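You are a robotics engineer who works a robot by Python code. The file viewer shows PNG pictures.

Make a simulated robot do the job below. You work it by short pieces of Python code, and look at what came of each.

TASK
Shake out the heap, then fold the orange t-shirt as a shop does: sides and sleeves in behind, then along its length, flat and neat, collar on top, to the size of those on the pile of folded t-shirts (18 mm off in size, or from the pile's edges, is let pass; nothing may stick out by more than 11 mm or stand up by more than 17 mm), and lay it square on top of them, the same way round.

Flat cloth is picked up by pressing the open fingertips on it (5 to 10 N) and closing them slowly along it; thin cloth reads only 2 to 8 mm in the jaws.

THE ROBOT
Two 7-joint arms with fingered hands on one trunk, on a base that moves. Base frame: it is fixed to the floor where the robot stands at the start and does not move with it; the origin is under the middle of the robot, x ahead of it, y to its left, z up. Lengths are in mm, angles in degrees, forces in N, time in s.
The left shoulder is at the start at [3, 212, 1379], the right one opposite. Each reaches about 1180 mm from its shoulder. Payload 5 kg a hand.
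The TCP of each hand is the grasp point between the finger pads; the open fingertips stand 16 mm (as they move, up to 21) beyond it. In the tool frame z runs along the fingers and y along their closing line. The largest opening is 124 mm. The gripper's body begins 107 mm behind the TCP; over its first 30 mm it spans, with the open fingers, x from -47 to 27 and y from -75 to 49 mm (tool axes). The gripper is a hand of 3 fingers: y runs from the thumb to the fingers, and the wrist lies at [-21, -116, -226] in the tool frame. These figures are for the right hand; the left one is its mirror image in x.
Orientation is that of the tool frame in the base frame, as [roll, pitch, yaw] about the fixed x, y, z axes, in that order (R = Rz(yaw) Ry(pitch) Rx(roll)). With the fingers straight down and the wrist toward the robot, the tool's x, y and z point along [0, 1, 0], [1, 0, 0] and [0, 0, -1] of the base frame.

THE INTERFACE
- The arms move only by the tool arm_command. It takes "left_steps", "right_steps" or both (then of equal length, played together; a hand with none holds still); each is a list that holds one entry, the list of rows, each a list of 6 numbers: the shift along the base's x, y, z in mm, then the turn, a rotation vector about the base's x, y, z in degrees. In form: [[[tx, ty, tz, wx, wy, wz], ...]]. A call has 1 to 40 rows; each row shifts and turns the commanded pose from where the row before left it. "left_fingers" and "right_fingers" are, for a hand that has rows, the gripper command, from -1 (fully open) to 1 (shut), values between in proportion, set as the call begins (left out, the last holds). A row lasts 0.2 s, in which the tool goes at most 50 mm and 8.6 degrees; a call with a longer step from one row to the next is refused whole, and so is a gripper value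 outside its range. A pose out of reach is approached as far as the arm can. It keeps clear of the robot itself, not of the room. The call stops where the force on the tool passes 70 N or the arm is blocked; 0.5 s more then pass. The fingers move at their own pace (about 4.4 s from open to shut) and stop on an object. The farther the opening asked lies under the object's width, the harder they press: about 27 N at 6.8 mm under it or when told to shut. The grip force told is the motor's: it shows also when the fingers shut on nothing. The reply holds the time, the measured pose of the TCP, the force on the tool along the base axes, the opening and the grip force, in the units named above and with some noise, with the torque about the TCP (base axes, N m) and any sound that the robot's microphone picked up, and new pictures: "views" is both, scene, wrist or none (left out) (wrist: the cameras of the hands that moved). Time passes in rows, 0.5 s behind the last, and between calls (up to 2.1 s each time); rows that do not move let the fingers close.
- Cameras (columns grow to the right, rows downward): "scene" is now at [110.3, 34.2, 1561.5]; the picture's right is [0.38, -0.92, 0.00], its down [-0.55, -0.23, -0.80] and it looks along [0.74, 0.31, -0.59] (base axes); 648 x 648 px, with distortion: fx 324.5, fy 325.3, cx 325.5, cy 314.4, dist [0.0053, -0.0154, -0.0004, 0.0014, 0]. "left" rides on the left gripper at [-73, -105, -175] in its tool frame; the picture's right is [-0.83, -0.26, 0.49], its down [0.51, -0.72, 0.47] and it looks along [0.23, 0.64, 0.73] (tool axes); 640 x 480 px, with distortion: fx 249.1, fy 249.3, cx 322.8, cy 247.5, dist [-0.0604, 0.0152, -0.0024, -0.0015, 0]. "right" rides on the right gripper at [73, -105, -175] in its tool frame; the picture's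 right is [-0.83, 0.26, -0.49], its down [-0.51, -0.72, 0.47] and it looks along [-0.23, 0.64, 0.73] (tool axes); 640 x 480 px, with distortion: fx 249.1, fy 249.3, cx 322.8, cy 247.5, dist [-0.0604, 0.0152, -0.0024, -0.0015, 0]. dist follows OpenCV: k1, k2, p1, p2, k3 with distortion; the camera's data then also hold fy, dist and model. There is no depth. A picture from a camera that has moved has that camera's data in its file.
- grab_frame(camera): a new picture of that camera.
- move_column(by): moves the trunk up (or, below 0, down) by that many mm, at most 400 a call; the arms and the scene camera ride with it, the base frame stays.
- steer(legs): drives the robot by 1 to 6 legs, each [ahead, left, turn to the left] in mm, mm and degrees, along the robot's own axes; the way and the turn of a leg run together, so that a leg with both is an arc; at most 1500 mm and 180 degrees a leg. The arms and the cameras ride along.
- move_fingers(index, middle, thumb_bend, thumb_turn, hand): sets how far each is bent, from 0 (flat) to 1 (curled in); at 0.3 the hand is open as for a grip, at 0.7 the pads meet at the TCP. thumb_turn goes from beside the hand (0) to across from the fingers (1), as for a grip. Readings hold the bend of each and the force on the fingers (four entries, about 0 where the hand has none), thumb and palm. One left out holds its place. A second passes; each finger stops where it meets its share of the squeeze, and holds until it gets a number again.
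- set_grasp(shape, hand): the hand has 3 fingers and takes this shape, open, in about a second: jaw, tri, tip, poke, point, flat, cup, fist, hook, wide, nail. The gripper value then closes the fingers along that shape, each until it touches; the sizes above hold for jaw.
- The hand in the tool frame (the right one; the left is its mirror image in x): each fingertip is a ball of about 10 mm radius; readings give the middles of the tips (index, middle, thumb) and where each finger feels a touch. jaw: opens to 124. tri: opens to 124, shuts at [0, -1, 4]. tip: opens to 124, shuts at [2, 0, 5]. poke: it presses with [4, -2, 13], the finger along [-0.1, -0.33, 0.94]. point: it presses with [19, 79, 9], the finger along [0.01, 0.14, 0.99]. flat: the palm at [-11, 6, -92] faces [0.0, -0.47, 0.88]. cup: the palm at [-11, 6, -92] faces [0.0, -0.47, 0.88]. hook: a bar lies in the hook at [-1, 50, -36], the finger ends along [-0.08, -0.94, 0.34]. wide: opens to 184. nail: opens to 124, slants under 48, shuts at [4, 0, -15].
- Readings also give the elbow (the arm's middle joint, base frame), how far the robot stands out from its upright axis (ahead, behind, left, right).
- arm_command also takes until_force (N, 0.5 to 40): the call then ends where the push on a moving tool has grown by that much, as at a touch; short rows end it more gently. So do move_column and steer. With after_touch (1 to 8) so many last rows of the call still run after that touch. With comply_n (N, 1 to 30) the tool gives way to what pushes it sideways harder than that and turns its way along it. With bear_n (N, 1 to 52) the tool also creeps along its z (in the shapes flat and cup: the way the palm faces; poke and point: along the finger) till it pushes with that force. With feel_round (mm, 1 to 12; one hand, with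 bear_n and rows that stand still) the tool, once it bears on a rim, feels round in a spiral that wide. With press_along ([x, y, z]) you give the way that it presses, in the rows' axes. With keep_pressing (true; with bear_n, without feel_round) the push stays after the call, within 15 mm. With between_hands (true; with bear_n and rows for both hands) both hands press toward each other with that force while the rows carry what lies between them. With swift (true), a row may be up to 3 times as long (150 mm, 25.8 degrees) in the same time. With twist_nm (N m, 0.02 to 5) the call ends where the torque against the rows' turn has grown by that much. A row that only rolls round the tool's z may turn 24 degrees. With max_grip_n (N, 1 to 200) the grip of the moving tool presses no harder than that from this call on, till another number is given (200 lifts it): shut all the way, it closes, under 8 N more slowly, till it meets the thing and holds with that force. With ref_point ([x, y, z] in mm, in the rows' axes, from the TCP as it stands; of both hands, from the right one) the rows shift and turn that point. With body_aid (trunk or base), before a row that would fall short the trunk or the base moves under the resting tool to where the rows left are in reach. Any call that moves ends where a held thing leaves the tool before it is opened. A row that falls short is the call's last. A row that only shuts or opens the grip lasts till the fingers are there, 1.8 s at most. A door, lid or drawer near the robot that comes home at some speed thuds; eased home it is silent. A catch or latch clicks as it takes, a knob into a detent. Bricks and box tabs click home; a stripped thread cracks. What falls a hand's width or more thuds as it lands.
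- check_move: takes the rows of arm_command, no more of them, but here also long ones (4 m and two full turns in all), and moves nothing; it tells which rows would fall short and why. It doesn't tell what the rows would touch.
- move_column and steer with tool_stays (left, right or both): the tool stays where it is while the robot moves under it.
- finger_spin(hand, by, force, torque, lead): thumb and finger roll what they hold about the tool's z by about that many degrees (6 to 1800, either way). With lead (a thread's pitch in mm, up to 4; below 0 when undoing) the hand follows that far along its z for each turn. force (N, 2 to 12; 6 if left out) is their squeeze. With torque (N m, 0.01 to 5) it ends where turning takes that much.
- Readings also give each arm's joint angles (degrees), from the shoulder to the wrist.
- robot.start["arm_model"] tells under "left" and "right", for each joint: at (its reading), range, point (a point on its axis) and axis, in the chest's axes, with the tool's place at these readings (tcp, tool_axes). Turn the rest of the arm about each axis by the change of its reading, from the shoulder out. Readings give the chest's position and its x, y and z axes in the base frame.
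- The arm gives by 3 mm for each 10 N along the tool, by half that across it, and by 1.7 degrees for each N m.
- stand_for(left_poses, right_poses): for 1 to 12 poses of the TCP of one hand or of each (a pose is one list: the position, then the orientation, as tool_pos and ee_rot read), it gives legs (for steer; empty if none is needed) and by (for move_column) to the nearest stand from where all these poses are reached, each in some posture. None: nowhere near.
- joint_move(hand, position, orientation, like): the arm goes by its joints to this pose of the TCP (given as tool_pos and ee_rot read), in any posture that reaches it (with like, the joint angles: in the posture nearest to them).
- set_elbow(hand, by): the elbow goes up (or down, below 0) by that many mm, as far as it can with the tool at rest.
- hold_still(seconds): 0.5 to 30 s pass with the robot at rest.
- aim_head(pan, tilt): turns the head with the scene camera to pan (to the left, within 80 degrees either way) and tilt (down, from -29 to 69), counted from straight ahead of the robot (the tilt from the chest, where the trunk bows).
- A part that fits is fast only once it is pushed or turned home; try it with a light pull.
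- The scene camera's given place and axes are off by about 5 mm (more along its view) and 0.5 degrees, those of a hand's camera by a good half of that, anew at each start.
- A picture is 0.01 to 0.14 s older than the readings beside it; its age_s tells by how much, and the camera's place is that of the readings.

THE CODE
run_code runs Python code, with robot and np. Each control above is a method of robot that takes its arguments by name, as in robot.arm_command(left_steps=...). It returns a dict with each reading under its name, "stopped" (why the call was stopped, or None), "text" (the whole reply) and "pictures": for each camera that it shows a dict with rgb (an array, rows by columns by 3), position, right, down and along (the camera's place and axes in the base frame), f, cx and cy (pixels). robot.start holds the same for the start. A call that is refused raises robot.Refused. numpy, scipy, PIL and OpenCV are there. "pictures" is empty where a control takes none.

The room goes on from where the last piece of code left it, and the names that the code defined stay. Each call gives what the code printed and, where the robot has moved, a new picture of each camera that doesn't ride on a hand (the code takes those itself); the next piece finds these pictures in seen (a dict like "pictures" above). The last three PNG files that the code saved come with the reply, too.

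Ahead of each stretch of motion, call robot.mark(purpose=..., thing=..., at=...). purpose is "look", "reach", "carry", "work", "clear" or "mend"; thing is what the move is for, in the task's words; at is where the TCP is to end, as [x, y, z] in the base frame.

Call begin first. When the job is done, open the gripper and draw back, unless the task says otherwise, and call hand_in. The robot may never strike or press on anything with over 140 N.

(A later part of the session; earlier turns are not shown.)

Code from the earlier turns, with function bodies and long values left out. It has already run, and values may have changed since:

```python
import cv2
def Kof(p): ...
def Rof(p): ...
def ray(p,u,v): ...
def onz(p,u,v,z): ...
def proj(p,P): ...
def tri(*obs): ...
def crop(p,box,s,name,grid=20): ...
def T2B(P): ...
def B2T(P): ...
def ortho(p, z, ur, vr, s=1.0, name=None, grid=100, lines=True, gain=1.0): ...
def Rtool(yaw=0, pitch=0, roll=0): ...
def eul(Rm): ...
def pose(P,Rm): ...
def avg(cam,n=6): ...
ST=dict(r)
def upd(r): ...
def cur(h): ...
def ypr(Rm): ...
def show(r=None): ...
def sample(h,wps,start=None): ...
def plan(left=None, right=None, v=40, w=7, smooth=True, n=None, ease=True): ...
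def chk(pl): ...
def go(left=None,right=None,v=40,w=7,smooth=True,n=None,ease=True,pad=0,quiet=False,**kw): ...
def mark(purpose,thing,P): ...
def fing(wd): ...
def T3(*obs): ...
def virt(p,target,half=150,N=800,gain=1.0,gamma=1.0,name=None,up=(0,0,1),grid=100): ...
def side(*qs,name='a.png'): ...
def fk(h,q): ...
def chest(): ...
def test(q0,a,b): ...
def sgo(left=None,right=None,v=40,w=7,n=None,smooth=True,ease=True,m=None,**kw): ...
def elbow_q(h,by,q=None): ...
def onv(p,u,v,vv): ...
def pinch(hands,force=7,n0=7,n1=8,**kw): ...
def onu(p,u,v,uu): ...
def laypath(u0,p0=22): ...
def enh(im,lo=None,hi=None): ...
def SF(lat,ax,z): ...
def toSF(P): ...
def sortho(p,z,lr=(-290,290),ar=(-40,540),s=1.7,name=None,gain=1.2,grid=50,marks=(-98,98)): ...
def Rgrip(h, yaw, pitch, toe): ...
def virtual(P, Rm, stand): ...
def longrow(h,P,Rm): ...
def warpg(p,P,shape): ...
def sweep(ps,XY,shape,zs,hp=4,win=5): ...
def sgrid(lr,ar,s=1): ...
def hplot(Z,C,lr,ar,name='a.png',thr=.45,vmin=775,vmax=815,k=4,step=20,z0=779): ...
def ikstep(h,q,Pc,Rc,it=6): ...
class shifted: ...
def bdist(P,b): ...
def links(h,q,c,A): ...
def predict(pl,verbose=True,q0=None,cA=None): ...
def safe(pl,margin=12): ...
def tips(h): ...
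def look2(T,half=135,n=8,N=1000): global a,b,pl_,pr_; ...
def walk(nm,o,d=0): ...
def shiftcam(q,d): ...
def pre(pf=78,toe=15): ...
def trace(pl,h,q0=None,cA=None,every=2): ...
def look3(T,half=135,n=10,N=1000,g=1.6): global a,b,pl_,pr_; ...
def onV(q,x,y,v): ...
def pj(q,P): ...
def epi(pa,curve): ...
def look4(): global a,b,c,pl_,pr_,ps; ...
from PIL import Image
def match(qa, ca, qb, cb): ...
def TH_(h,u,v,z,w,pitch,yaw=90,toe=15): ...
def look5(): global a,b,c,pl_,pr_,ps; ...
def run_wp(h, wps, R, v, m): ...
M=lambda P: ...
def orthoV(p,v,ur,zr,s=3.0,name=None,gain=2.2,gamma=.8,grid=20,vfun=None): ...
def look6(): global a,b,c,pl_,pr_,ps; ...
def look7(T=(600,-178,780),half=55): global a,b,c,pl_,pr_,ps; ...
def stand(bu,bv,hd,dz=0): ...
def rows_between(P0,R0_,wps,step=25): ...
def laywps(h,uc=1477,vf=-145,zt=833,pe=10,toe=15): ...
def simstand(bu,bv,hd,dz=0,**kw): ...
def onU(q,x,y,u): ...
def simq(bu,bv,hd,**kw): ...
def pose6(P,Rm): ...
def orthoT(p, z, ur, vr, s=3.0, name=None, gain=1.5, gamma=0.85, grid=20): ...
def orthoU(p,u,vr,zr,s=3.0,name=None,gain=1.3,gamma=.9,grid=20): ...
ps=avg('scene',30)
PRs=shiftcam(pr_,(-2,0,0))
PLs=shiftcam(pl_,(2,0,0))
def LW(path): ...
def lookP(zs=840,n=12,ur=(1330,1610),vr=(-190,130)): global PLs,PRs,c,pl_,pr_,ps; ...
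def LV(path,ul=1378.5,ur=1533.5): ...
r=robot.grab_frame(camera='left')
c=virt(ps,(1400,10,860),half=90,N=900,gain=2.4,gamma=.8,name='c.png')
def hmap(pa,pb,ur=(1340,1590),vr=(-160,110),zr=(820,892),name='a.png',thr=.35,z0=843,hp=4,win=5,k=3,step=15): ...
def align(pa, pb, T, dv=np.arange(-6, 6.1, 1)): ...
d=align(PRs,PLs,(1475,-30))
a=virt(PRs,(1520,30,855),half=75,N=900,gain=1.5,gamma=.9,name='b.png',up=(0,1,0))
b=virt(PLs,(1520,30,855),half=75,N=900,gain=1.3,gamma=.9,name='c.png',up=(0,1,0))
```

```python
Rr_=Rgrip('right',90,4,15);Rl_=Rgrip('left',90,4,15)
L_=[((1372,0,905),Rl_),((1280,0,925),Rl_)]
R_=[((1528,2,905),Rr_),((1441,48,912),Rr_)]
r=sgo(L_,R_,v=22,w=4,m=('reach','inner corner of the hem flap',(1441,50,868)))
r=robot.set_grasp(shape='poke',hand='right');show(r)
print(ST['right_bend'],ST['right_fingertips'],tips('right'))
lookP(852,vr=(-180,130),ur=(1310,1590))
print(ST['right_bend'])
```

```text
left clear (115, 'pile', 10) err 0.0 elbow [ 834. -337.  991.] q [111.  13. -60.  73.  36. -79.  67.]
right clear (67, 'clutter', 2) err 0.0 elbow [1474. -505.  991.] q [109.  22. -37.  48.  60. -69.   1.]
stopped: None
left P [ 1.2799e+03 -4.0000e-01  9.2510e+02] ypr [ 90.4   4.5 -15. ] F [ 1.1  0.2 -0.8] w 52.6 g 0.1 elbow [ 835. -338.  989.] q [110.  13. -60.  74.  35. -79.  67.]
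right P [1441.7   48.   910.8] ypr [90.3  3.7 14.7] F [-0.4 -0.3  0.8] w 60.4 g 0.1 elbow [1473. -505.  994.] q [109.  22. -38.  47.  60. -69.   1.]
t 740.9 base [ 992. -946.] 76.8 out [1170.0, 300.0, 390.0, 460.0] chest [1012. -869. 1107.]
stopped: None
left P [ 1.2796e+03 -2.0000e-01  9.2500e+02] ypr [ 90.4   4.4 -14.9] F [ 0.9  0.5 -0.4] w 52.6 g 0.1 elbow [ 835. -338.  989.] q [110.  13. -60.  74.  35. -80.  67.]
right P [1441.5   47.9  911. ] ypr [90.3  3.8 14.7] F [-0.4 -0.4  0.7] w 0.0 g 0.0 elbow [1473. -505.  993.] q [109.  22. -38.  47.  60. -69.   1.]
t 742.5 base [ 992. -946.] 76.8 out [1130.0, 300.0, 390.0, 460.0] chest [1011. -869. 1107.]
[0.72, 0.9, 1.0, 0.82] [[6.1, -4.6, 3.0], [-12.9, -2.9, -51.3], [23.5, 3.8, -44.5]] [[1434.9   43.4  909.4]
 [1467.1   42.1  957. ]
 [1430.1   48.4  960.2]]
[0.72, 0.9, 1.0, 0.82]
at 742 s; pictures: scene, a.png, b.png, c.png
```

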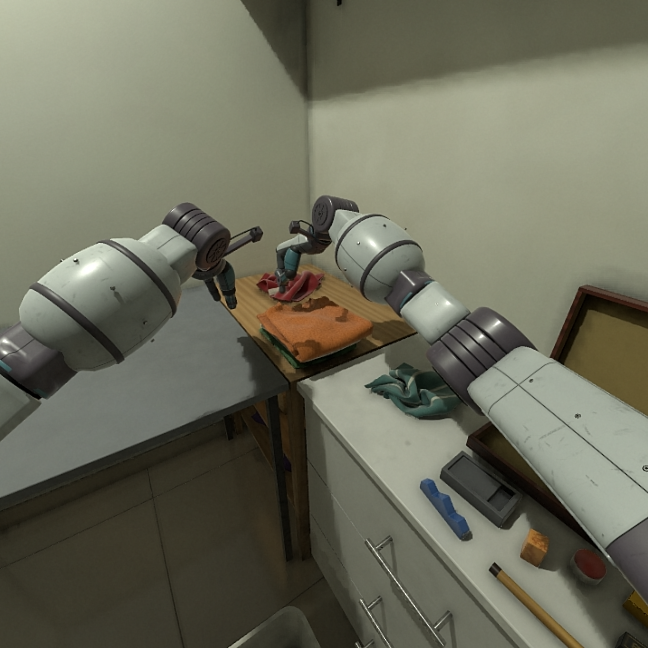

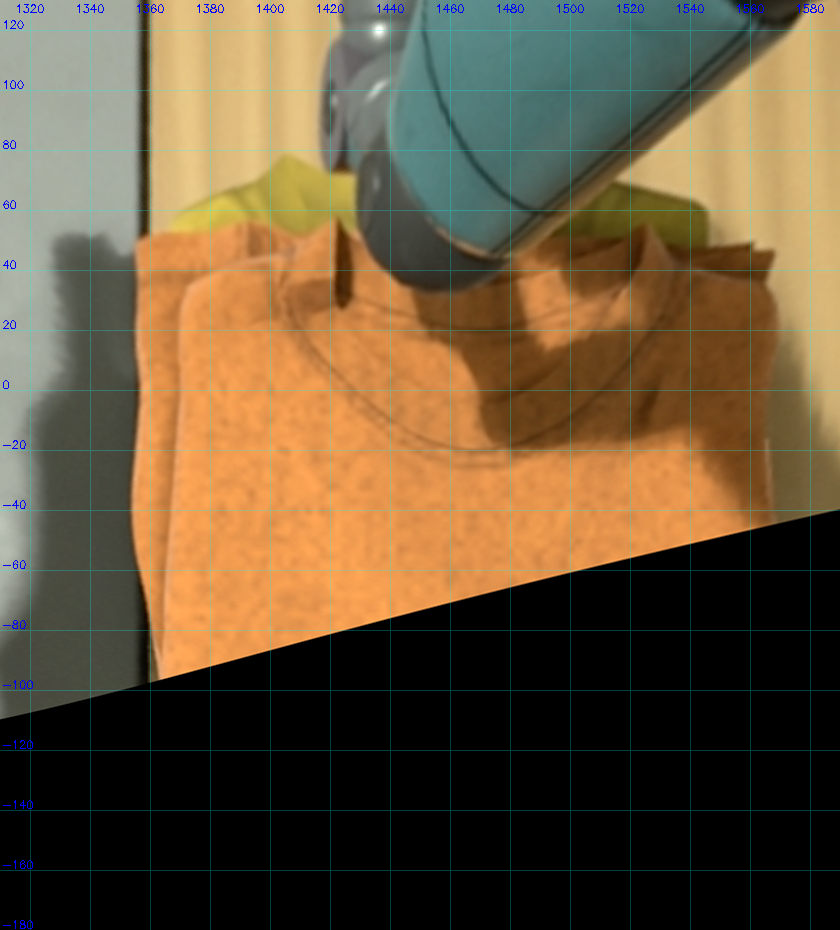

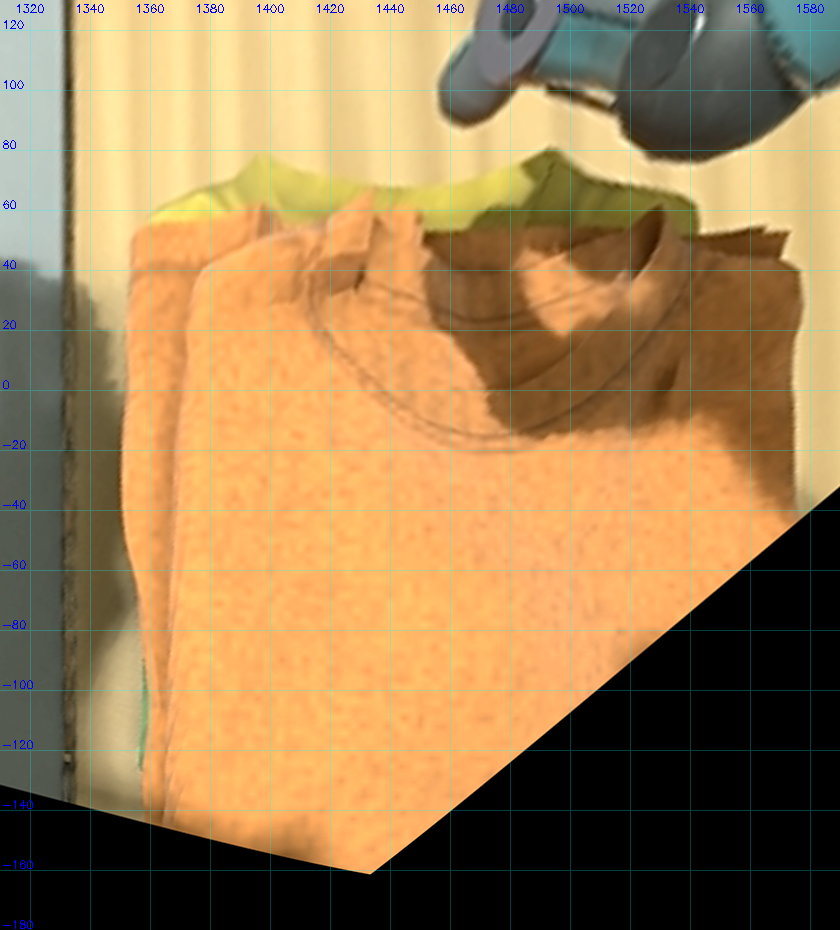

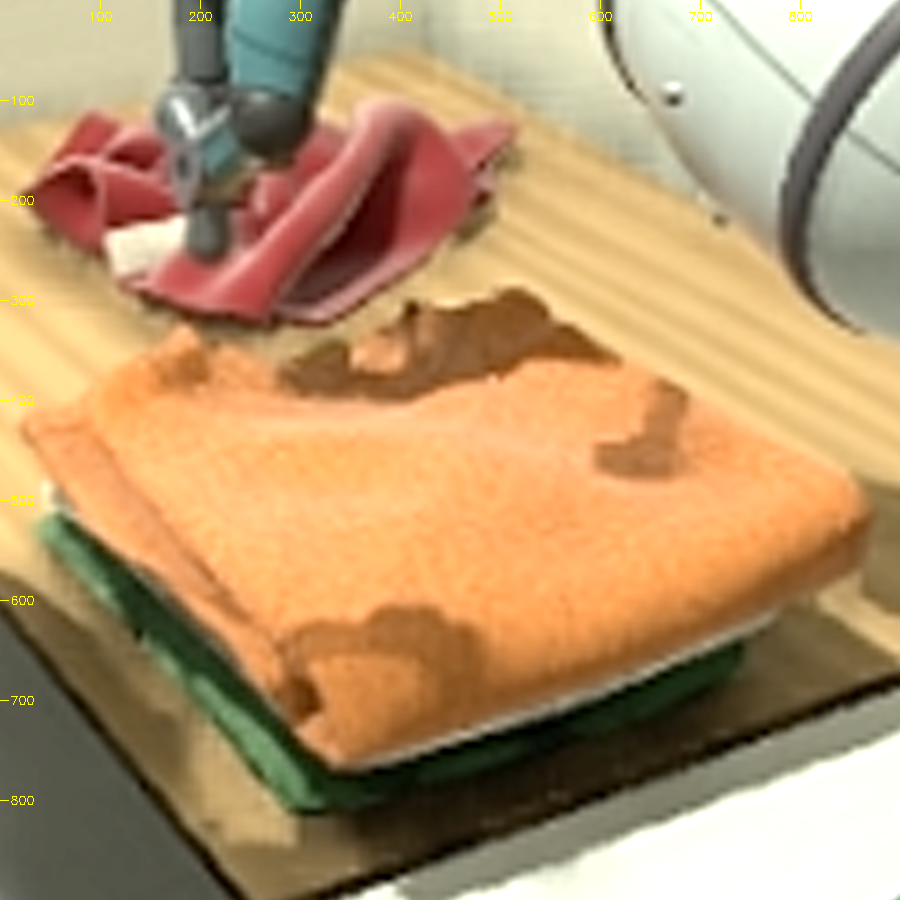

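```python
PR7,PL7,PS7=avg('right',30),avg('left',30),ps
PRs=shiftcam(PR7,(-2,1.5,0));PLs=shiftcam(PL7,(2,-1.5,0))
def contrast(q,name,lo=2,hi=98):
    g=q['rgb'].astype(float);m=(g[...,0]>g[...,1]*1.35)
    a0,a1=np.percentile(g[...,0][m],[lo,hi]);im=np.clip((g-a0*.8*np.array([1,.55,.25]))/(a1*1.03-a0*.8),0,1)*255
    im=im.astype(np.uint8).copy();N=im.shape[0]
    for x in range(100,N,100):
        cv2.putText(im,str(x),(x-12,20),0,.4,(0,0,255),1);cv2.line(im,(x,0),(x,8),(0,0,255),1)
        cv2.putText(im,str(x),(10,x+4),0,.4,(0,0,255),1);cv2.line(im,(0,x),(8,x),(0,0,255),1)
    Image.fromarray(im).save(name)
a=virt(PRs,(1405,40,855),half=58,N=900,gain=1,up=(0,1,0));contrast(a,'a.png',25,99.5)
b=virt(PLs,(1405,40,855),half=58,N=900,gain=1,up=(0,1,0));contrast(b,'b.png',12,99.5)
c=virt(ps,(1400,30,855),half=65,N=900,gain=1);contrast(c,'c.png',10,99.5)
```

```text
at 742 s; pictures: a.png, b.png, c.png
```

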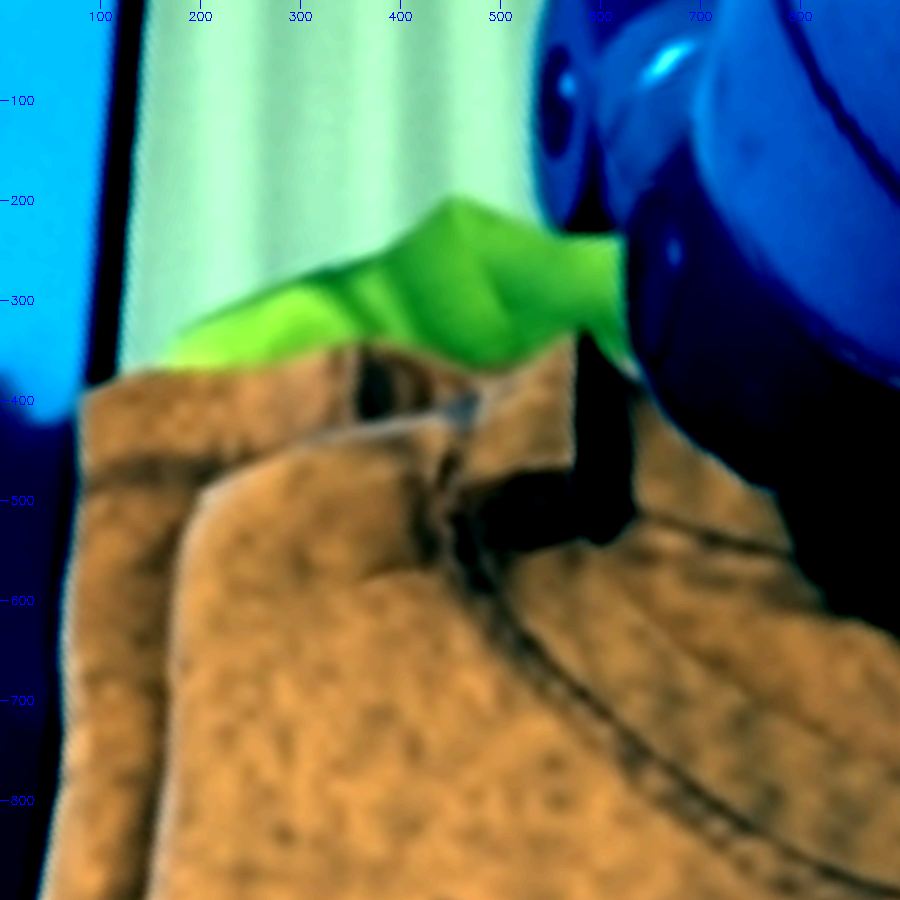

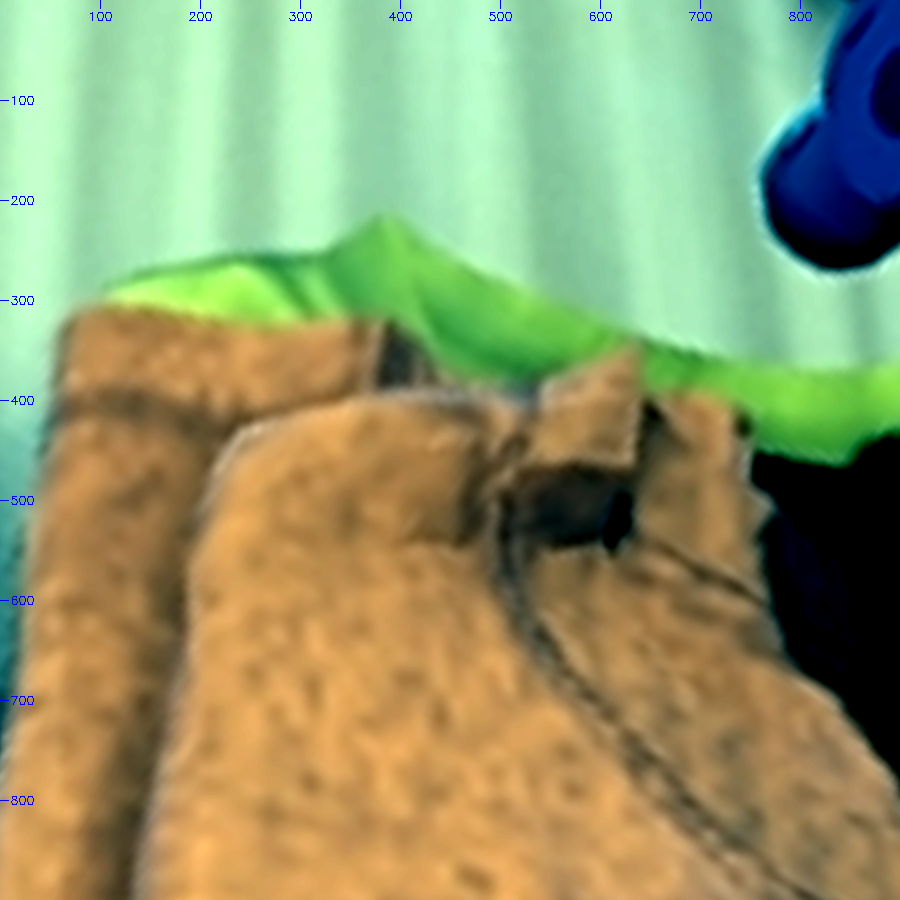

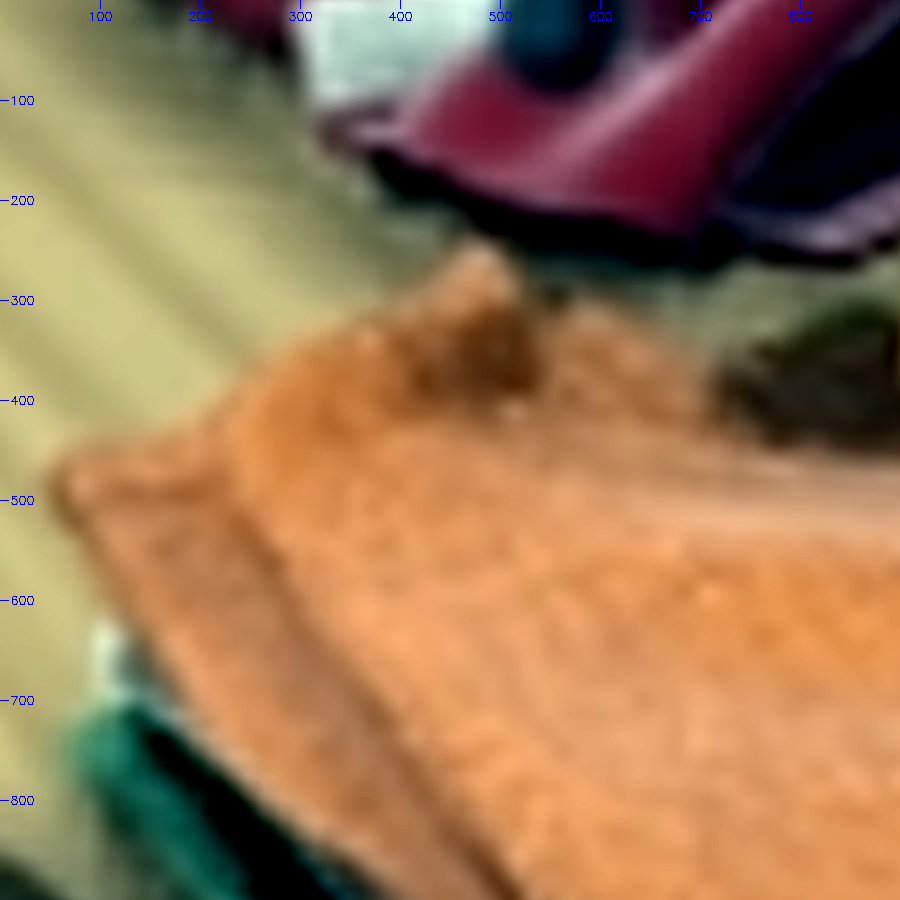

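```python
t=tips('right')[0];print(pj(b,t),pj(b,t+[-2,1.5,0]))
R_=[((1446,53,880),Rr_)]
r=sgo(None,R_,v=14,w=4,m=('reach','inner corner of the hem flap',(1446,53,862)),quiet=True)
r=go(None,[((1446,53,852),Rr_)],v=2.5,ease=False,until_force=1.5)
print(tips('right')[0])
lookP(850,vr=(-110,110),ur=(1330,1590))
```

```text
[861.32269085 246.15384378] [844.94710633 231.92857698]
right clear (77, 'clutter', 2) err 0.0 elbow [1469. -505.  982.] q [108.  21. -37.  45.  60. -66.  -1.]
stopped: stopped in row 12 (right hand): the force on the tool changed by as much as was asked; the commanded pose now lies on the row's line, as far along as the tool got
left P [ 1.2794e+03 -3.0000e-01  9.2500e+02] ypr [ 90.4   4.4 -14.9] F [ 1.1  0.3 -0.6] w 52.6 g 0.1 elbow [ 835. -338.  989.] q [110.  13. -60.  74.  35. -80.  67.]
right P [1446.2   52.3  856.1] ypr [89.7  4.  15.1] F [-0.5  0.3  1.7] w 0.0 g 0.1 elbow [1468. -508.  969.] q [106.  21. -37.  45.  59. -65.  -1.]
t 746.8 base [ 992. -946.] 76.9 out [1130.0, 300.0, 390.0, 450.0] chest [1011. -869. 1107.]
[1441.4   53.6  852.6]
at 747 s; pictures: scene, a.png, b.png, c.png
```

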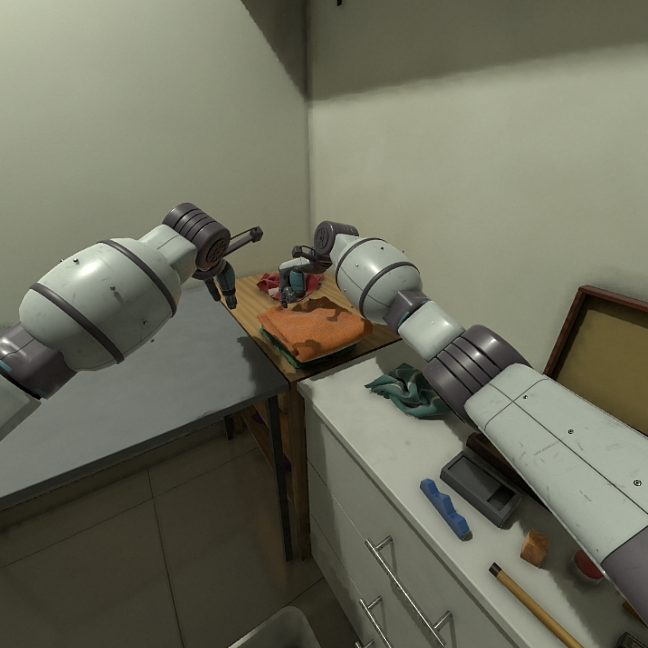

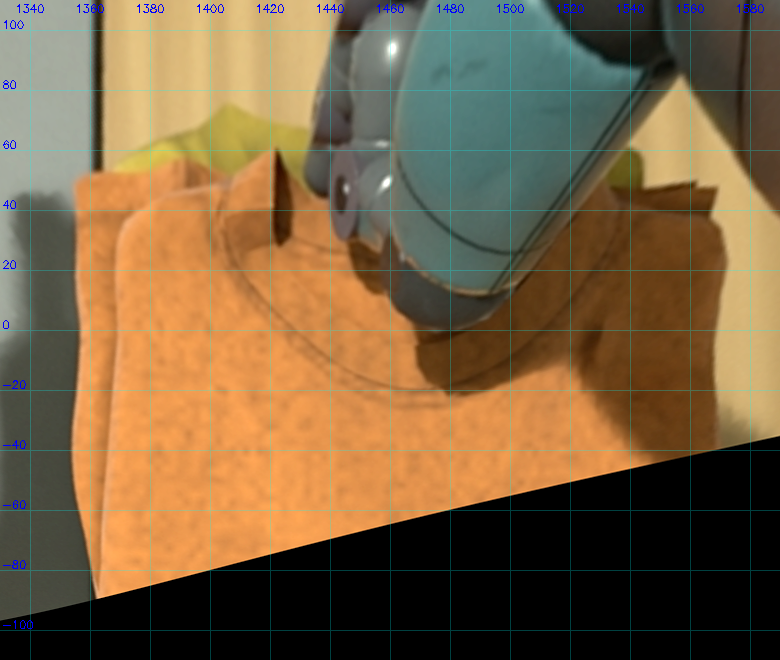

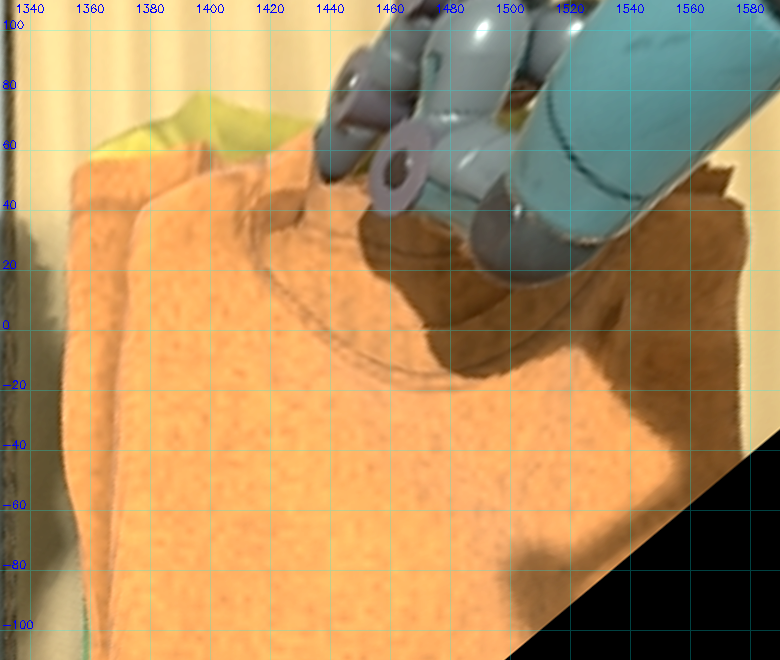

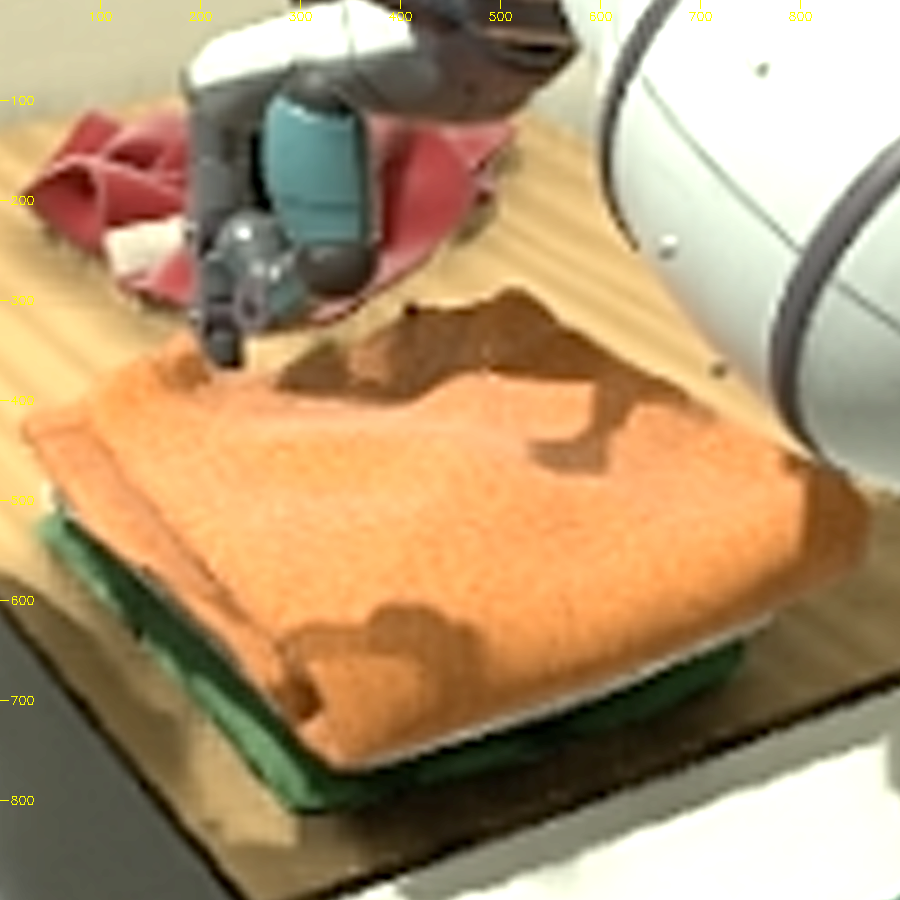

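```python
mark('work','hem flap of the orange t-shirt, drawn inward',(1468,49,855))
r=go(None,[((1446.2,52,855),Rr_),((1468,49,854.5),Rr_)],v=3,smooth=False,ease=False,pad=2)
print(tips('right')[0])
lookP(850,vr=(-110,110),ur=(1330,1590))
```

```text
stopped: None
left P [ 1.2794e+03 -3.0000e-01  9.2520e+02] ypr [ 90.4   4.5 -14.9] F [ 0.9  0.6 -0.4] w 52.6 g 0.0 elbow [ 835. -338.  989.] q [110.  13. -60.  74.  35. -80.  67.]
right P [1468.5   49.2  854.8] ypr [89.7  4.1 15.1] F [-0.6  0.7  2.9] w 0.0 g 0.1 elbow [1472. -510.  973.] q [106.  22. -36.  43.  60. -65.  -4.]
t 749.0 base [ 992. -946.] 76.8 out [1130.0, 300.0, 390.0, 460.0] chest [1011. -869. 1107.]
[1462.7   49.2  852. ]
at 750 s; pictures: scene, a.png, b.png, c.png
```

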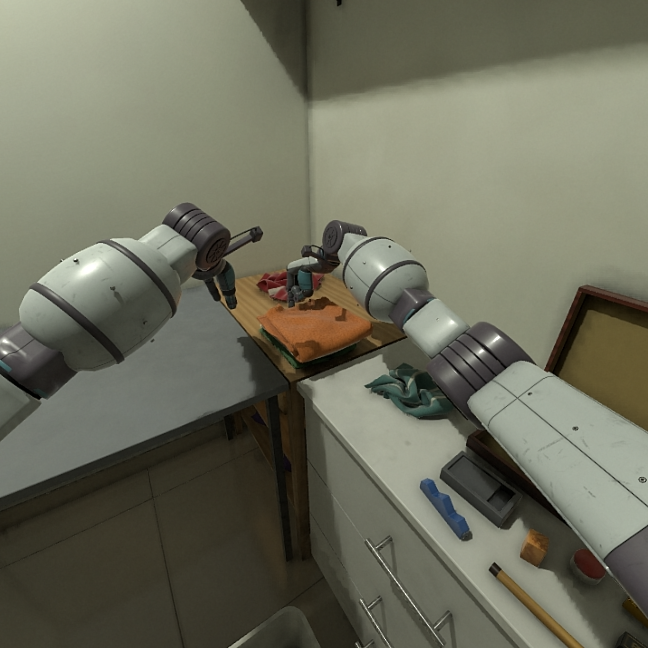

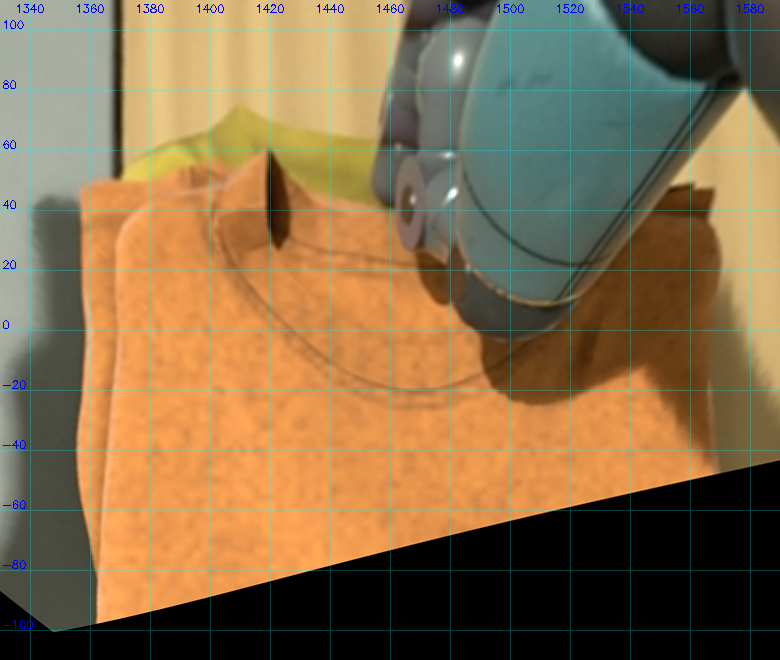

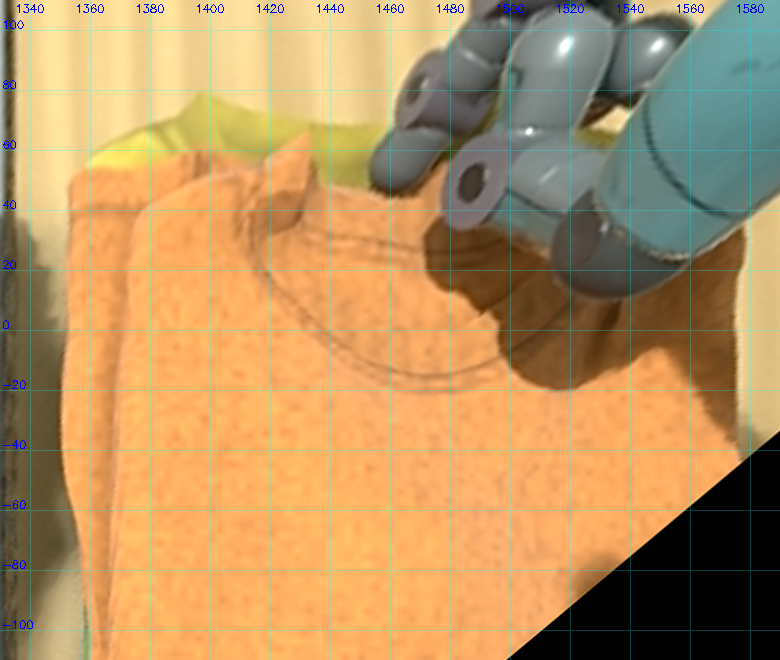

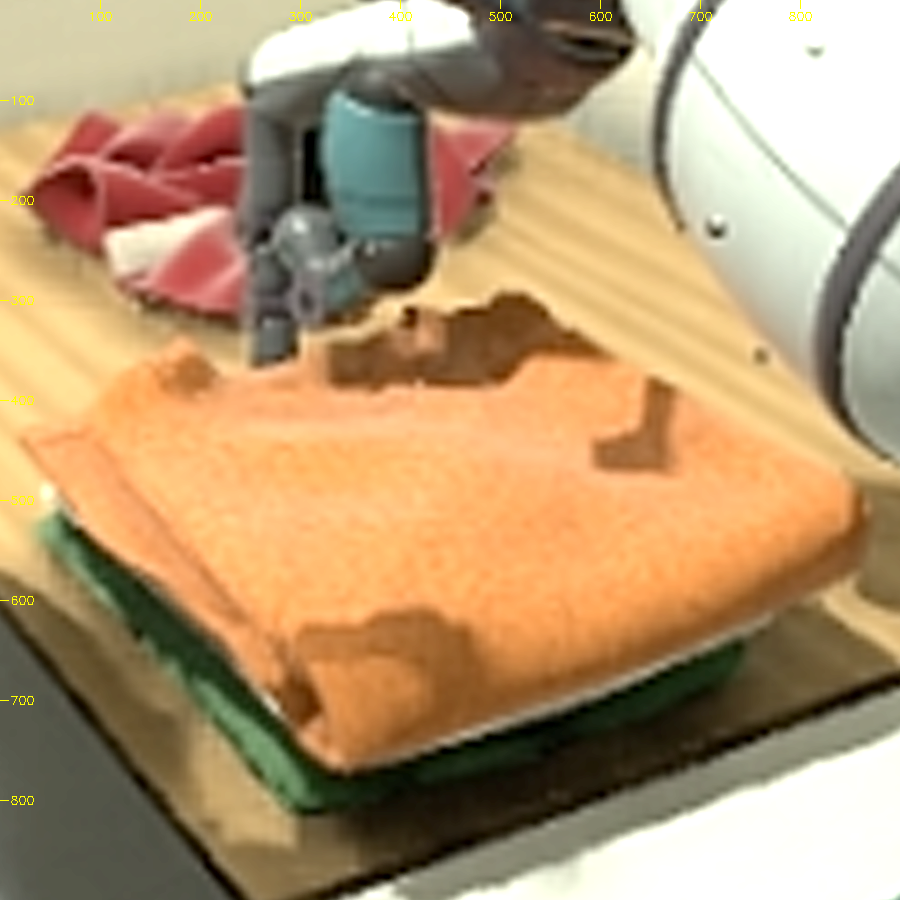

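```python
def zoom3(T,half,n=24,lo=(20,12,10),sh=(2,1.5)):
    global a,b,c,PRs,PLs,ps
    PRs=shiftcam(avg('right',n),(-sh[0],sh[1],0));PLs=shiftcam(avg('left',n),(sh[0],-sh[1],0));ps=avg('scene',30)
    a=virt(PRs,T,half=half,N=900,gain=1,up=(0,1,0));contrast(a,'a.png',lo[0],99.5)
    b=virt(PLs,T,half=half,N=900,gain=1,up=(0,1,0));contrast(b,'b.png',lo[1],99.5)
    c=virt(ps,T,half=half*1.1,N=900,gain=1);contrast(c,'c.png',lo[2],99.5)
zoom3((1425,40,855),80)
```

```text
at 750 s; pictures: a.png, b.png, c.png
```

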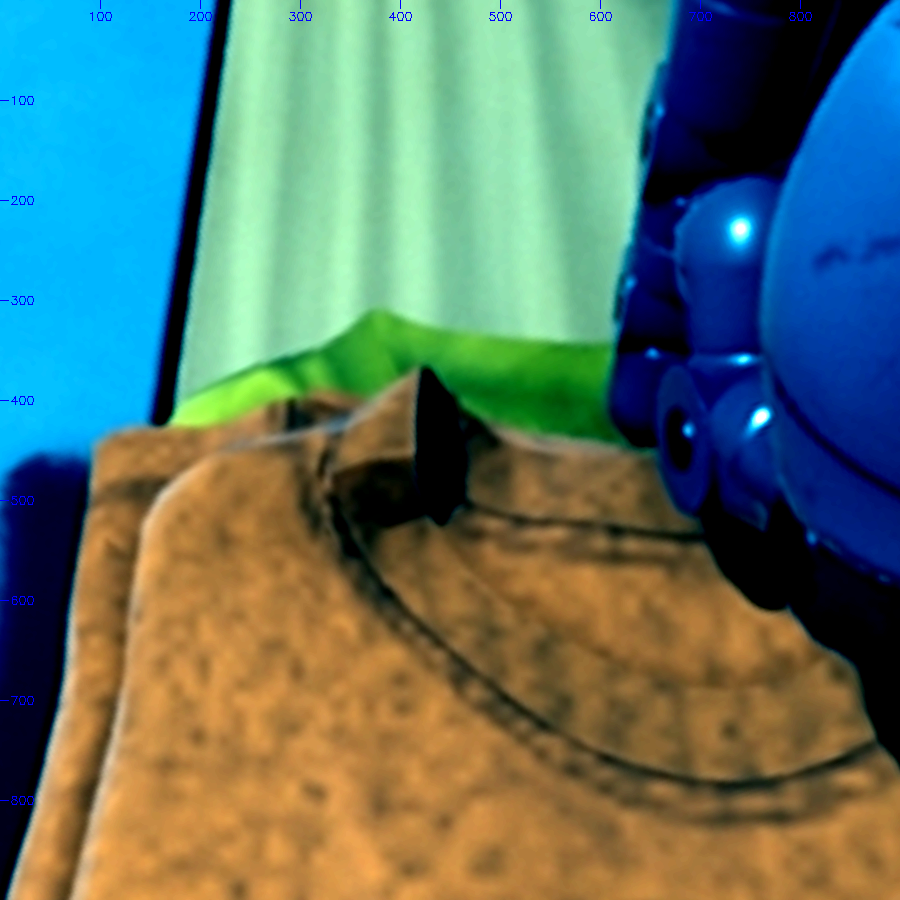

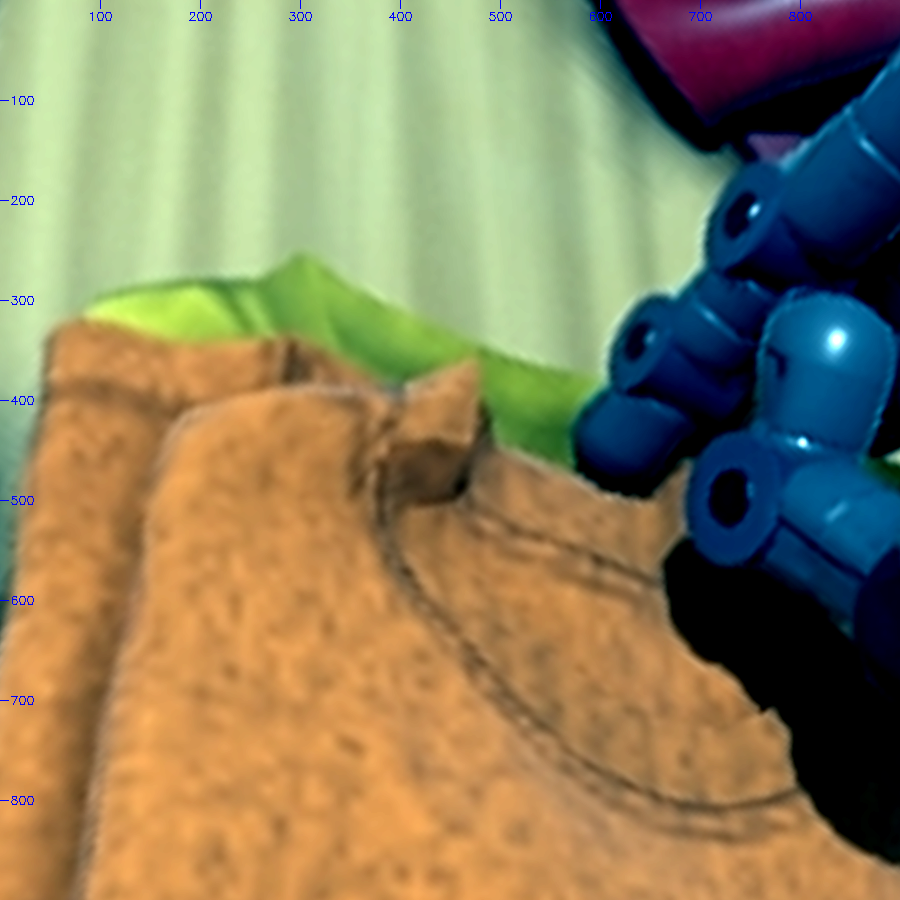

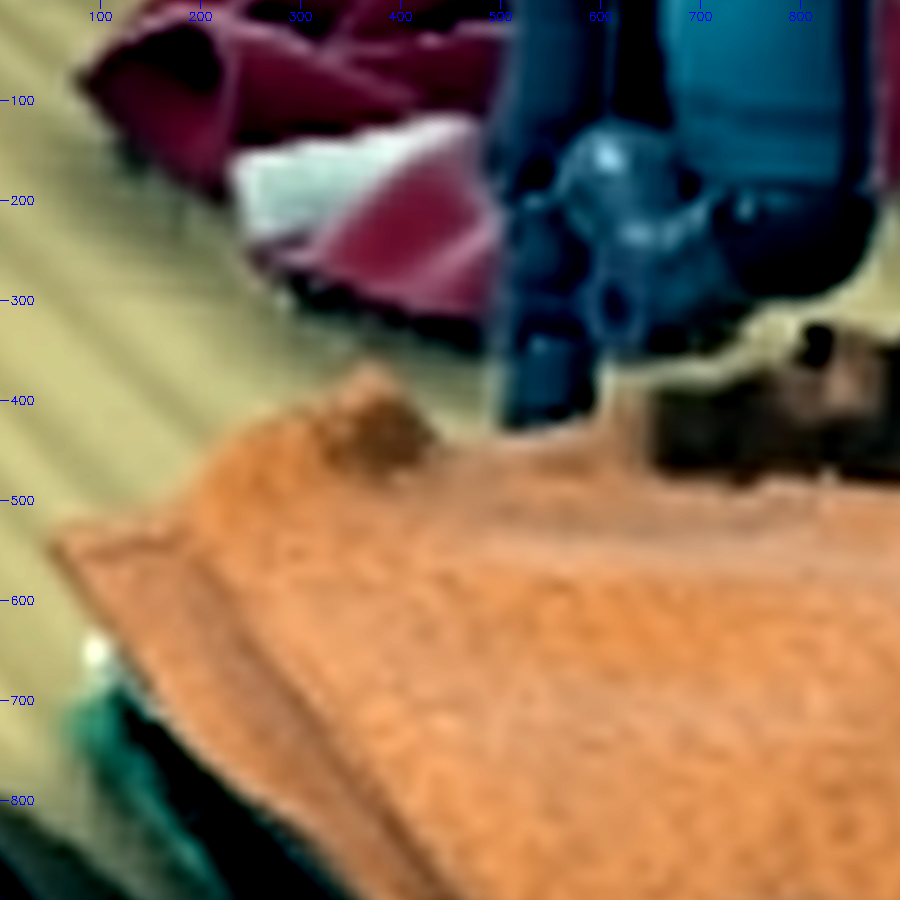

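```python
r=go(None,[((1486,51,854.8),Rr_)],v=3,smooth=False,ease=False,pad=2)
print(tips('right')[0])
lookP(850,vr=(-110,110),ur=(1330,1590))
```

```text
stopped: None
left P [ 1.2795e+03 -3.0000e-01  9.2510e+02] ypr [ 90.4   4.5 -14.9] F [ 1.1  0.4 -0.4] w 52.6 g 0.0 elbow [ 835. -338.  989.] q [110.  13. -60.  74.  35. -80.  67.]
right P [1486.    51.1  854.8] ypr [90.3  4.1 15.1] F [-0.7 -0.2  1.6] w 0.0 g 0.0 elbow [1470. -505.  984.] q [108.  21. -35.  39.  61. -65.  -8.]
t 751.5 base [ 992. -946.] 76.8 out [1140.0, 300.0, 390.0, 470.0] chest [1011. -869. 1107.]
[1481.    52.2  851.5]
at 752 s; pictures: scene, a.png, b.png, c.png
```

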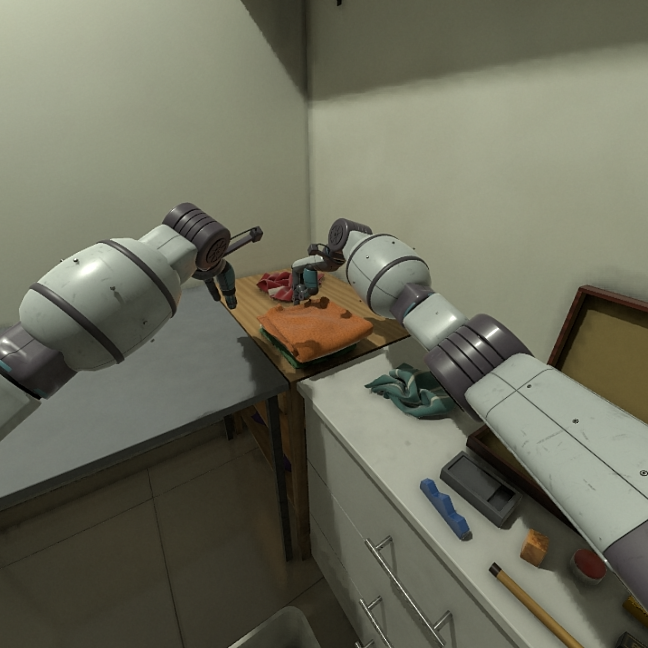

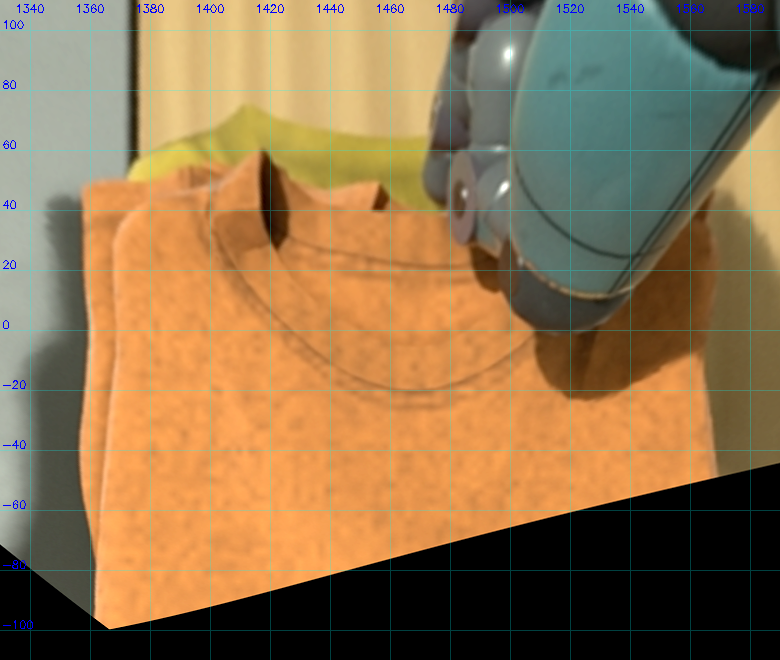

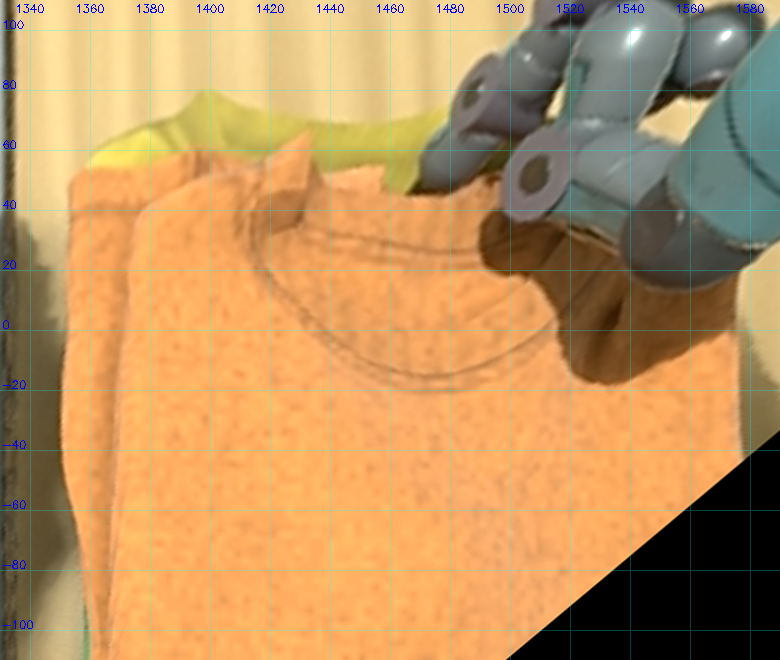

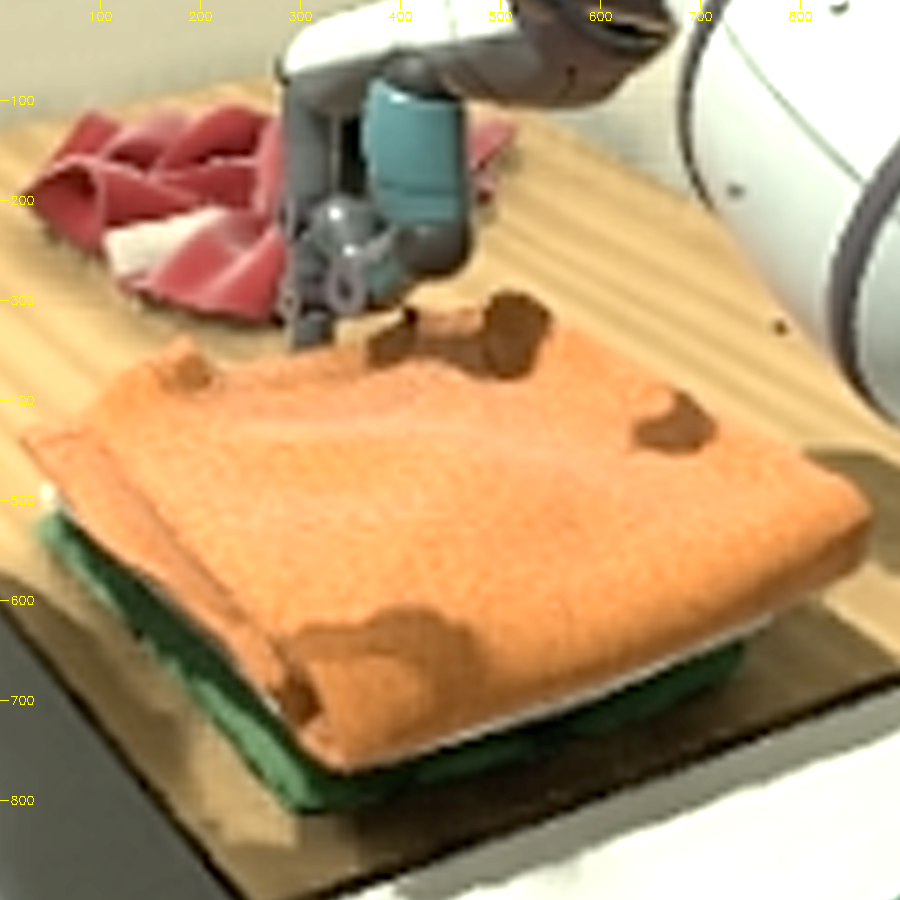

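```python
R_=[((1488,52,882),Rr_),((1520,35,890),Rr_),((1551,22,884),Rr_)]
r=sgo(None,R_,v=14,w=4,m=('reach','right shoulder of the orange t-shirt',(1551,22,862)),quiet=True)
lookP(852,vr=(-110,110),ur=(1330,1590));PR8,PL8,PS8=PRs,PLs,ps
i0=orthoT(PLs,852,(1330,1600),(-160,110),s=3,gain=1.4)
r=go(None,[((1551,22,852),Rr_)],v=2.5,ease=False,until_force=1.5)
print(tips('right')[0])
Image.fromarray(i0).save('c.png')
```

```text
right clear (83, 'pile', 10) err 0.0 elbow [1501. -523.  998.] q [109.  25. -33.  39.  64. -68. -11.]
stopped: stopped in row 11 (right hand): the force on the tool changed by as much as was asked; the commanded pose now lies on the row's line, as far along as the tool got
left P [ 1.2794e+03 -2.0000e-01  9.2500e+02] ypr [ 90.4   4.4 -14.9] F [ 1.1  0.5 -0.3] w 52.6 g 0.0 elbow [ 835. -338.  989.] q [110.  13. -60.  74.  35. -80.  67.]
right P [1551.6   21.6  861.7] ypr [89.9  4.2 14.9] F [-0.2  0.3  2.1] w 0.0 g 0.0 elbow [1499. -524.  985.] q [107.  25. -32.  39.  63. -67. -12.]
t 756.4 base [ 992. -946.] 76.8 out [1120.0, 300.0, 390.0, 520.0] chest [1011. -869. 1107.]
[1546.8   23.4  858.4]
at 757 s; pictures: scene, a.png, b.png, c.png
```

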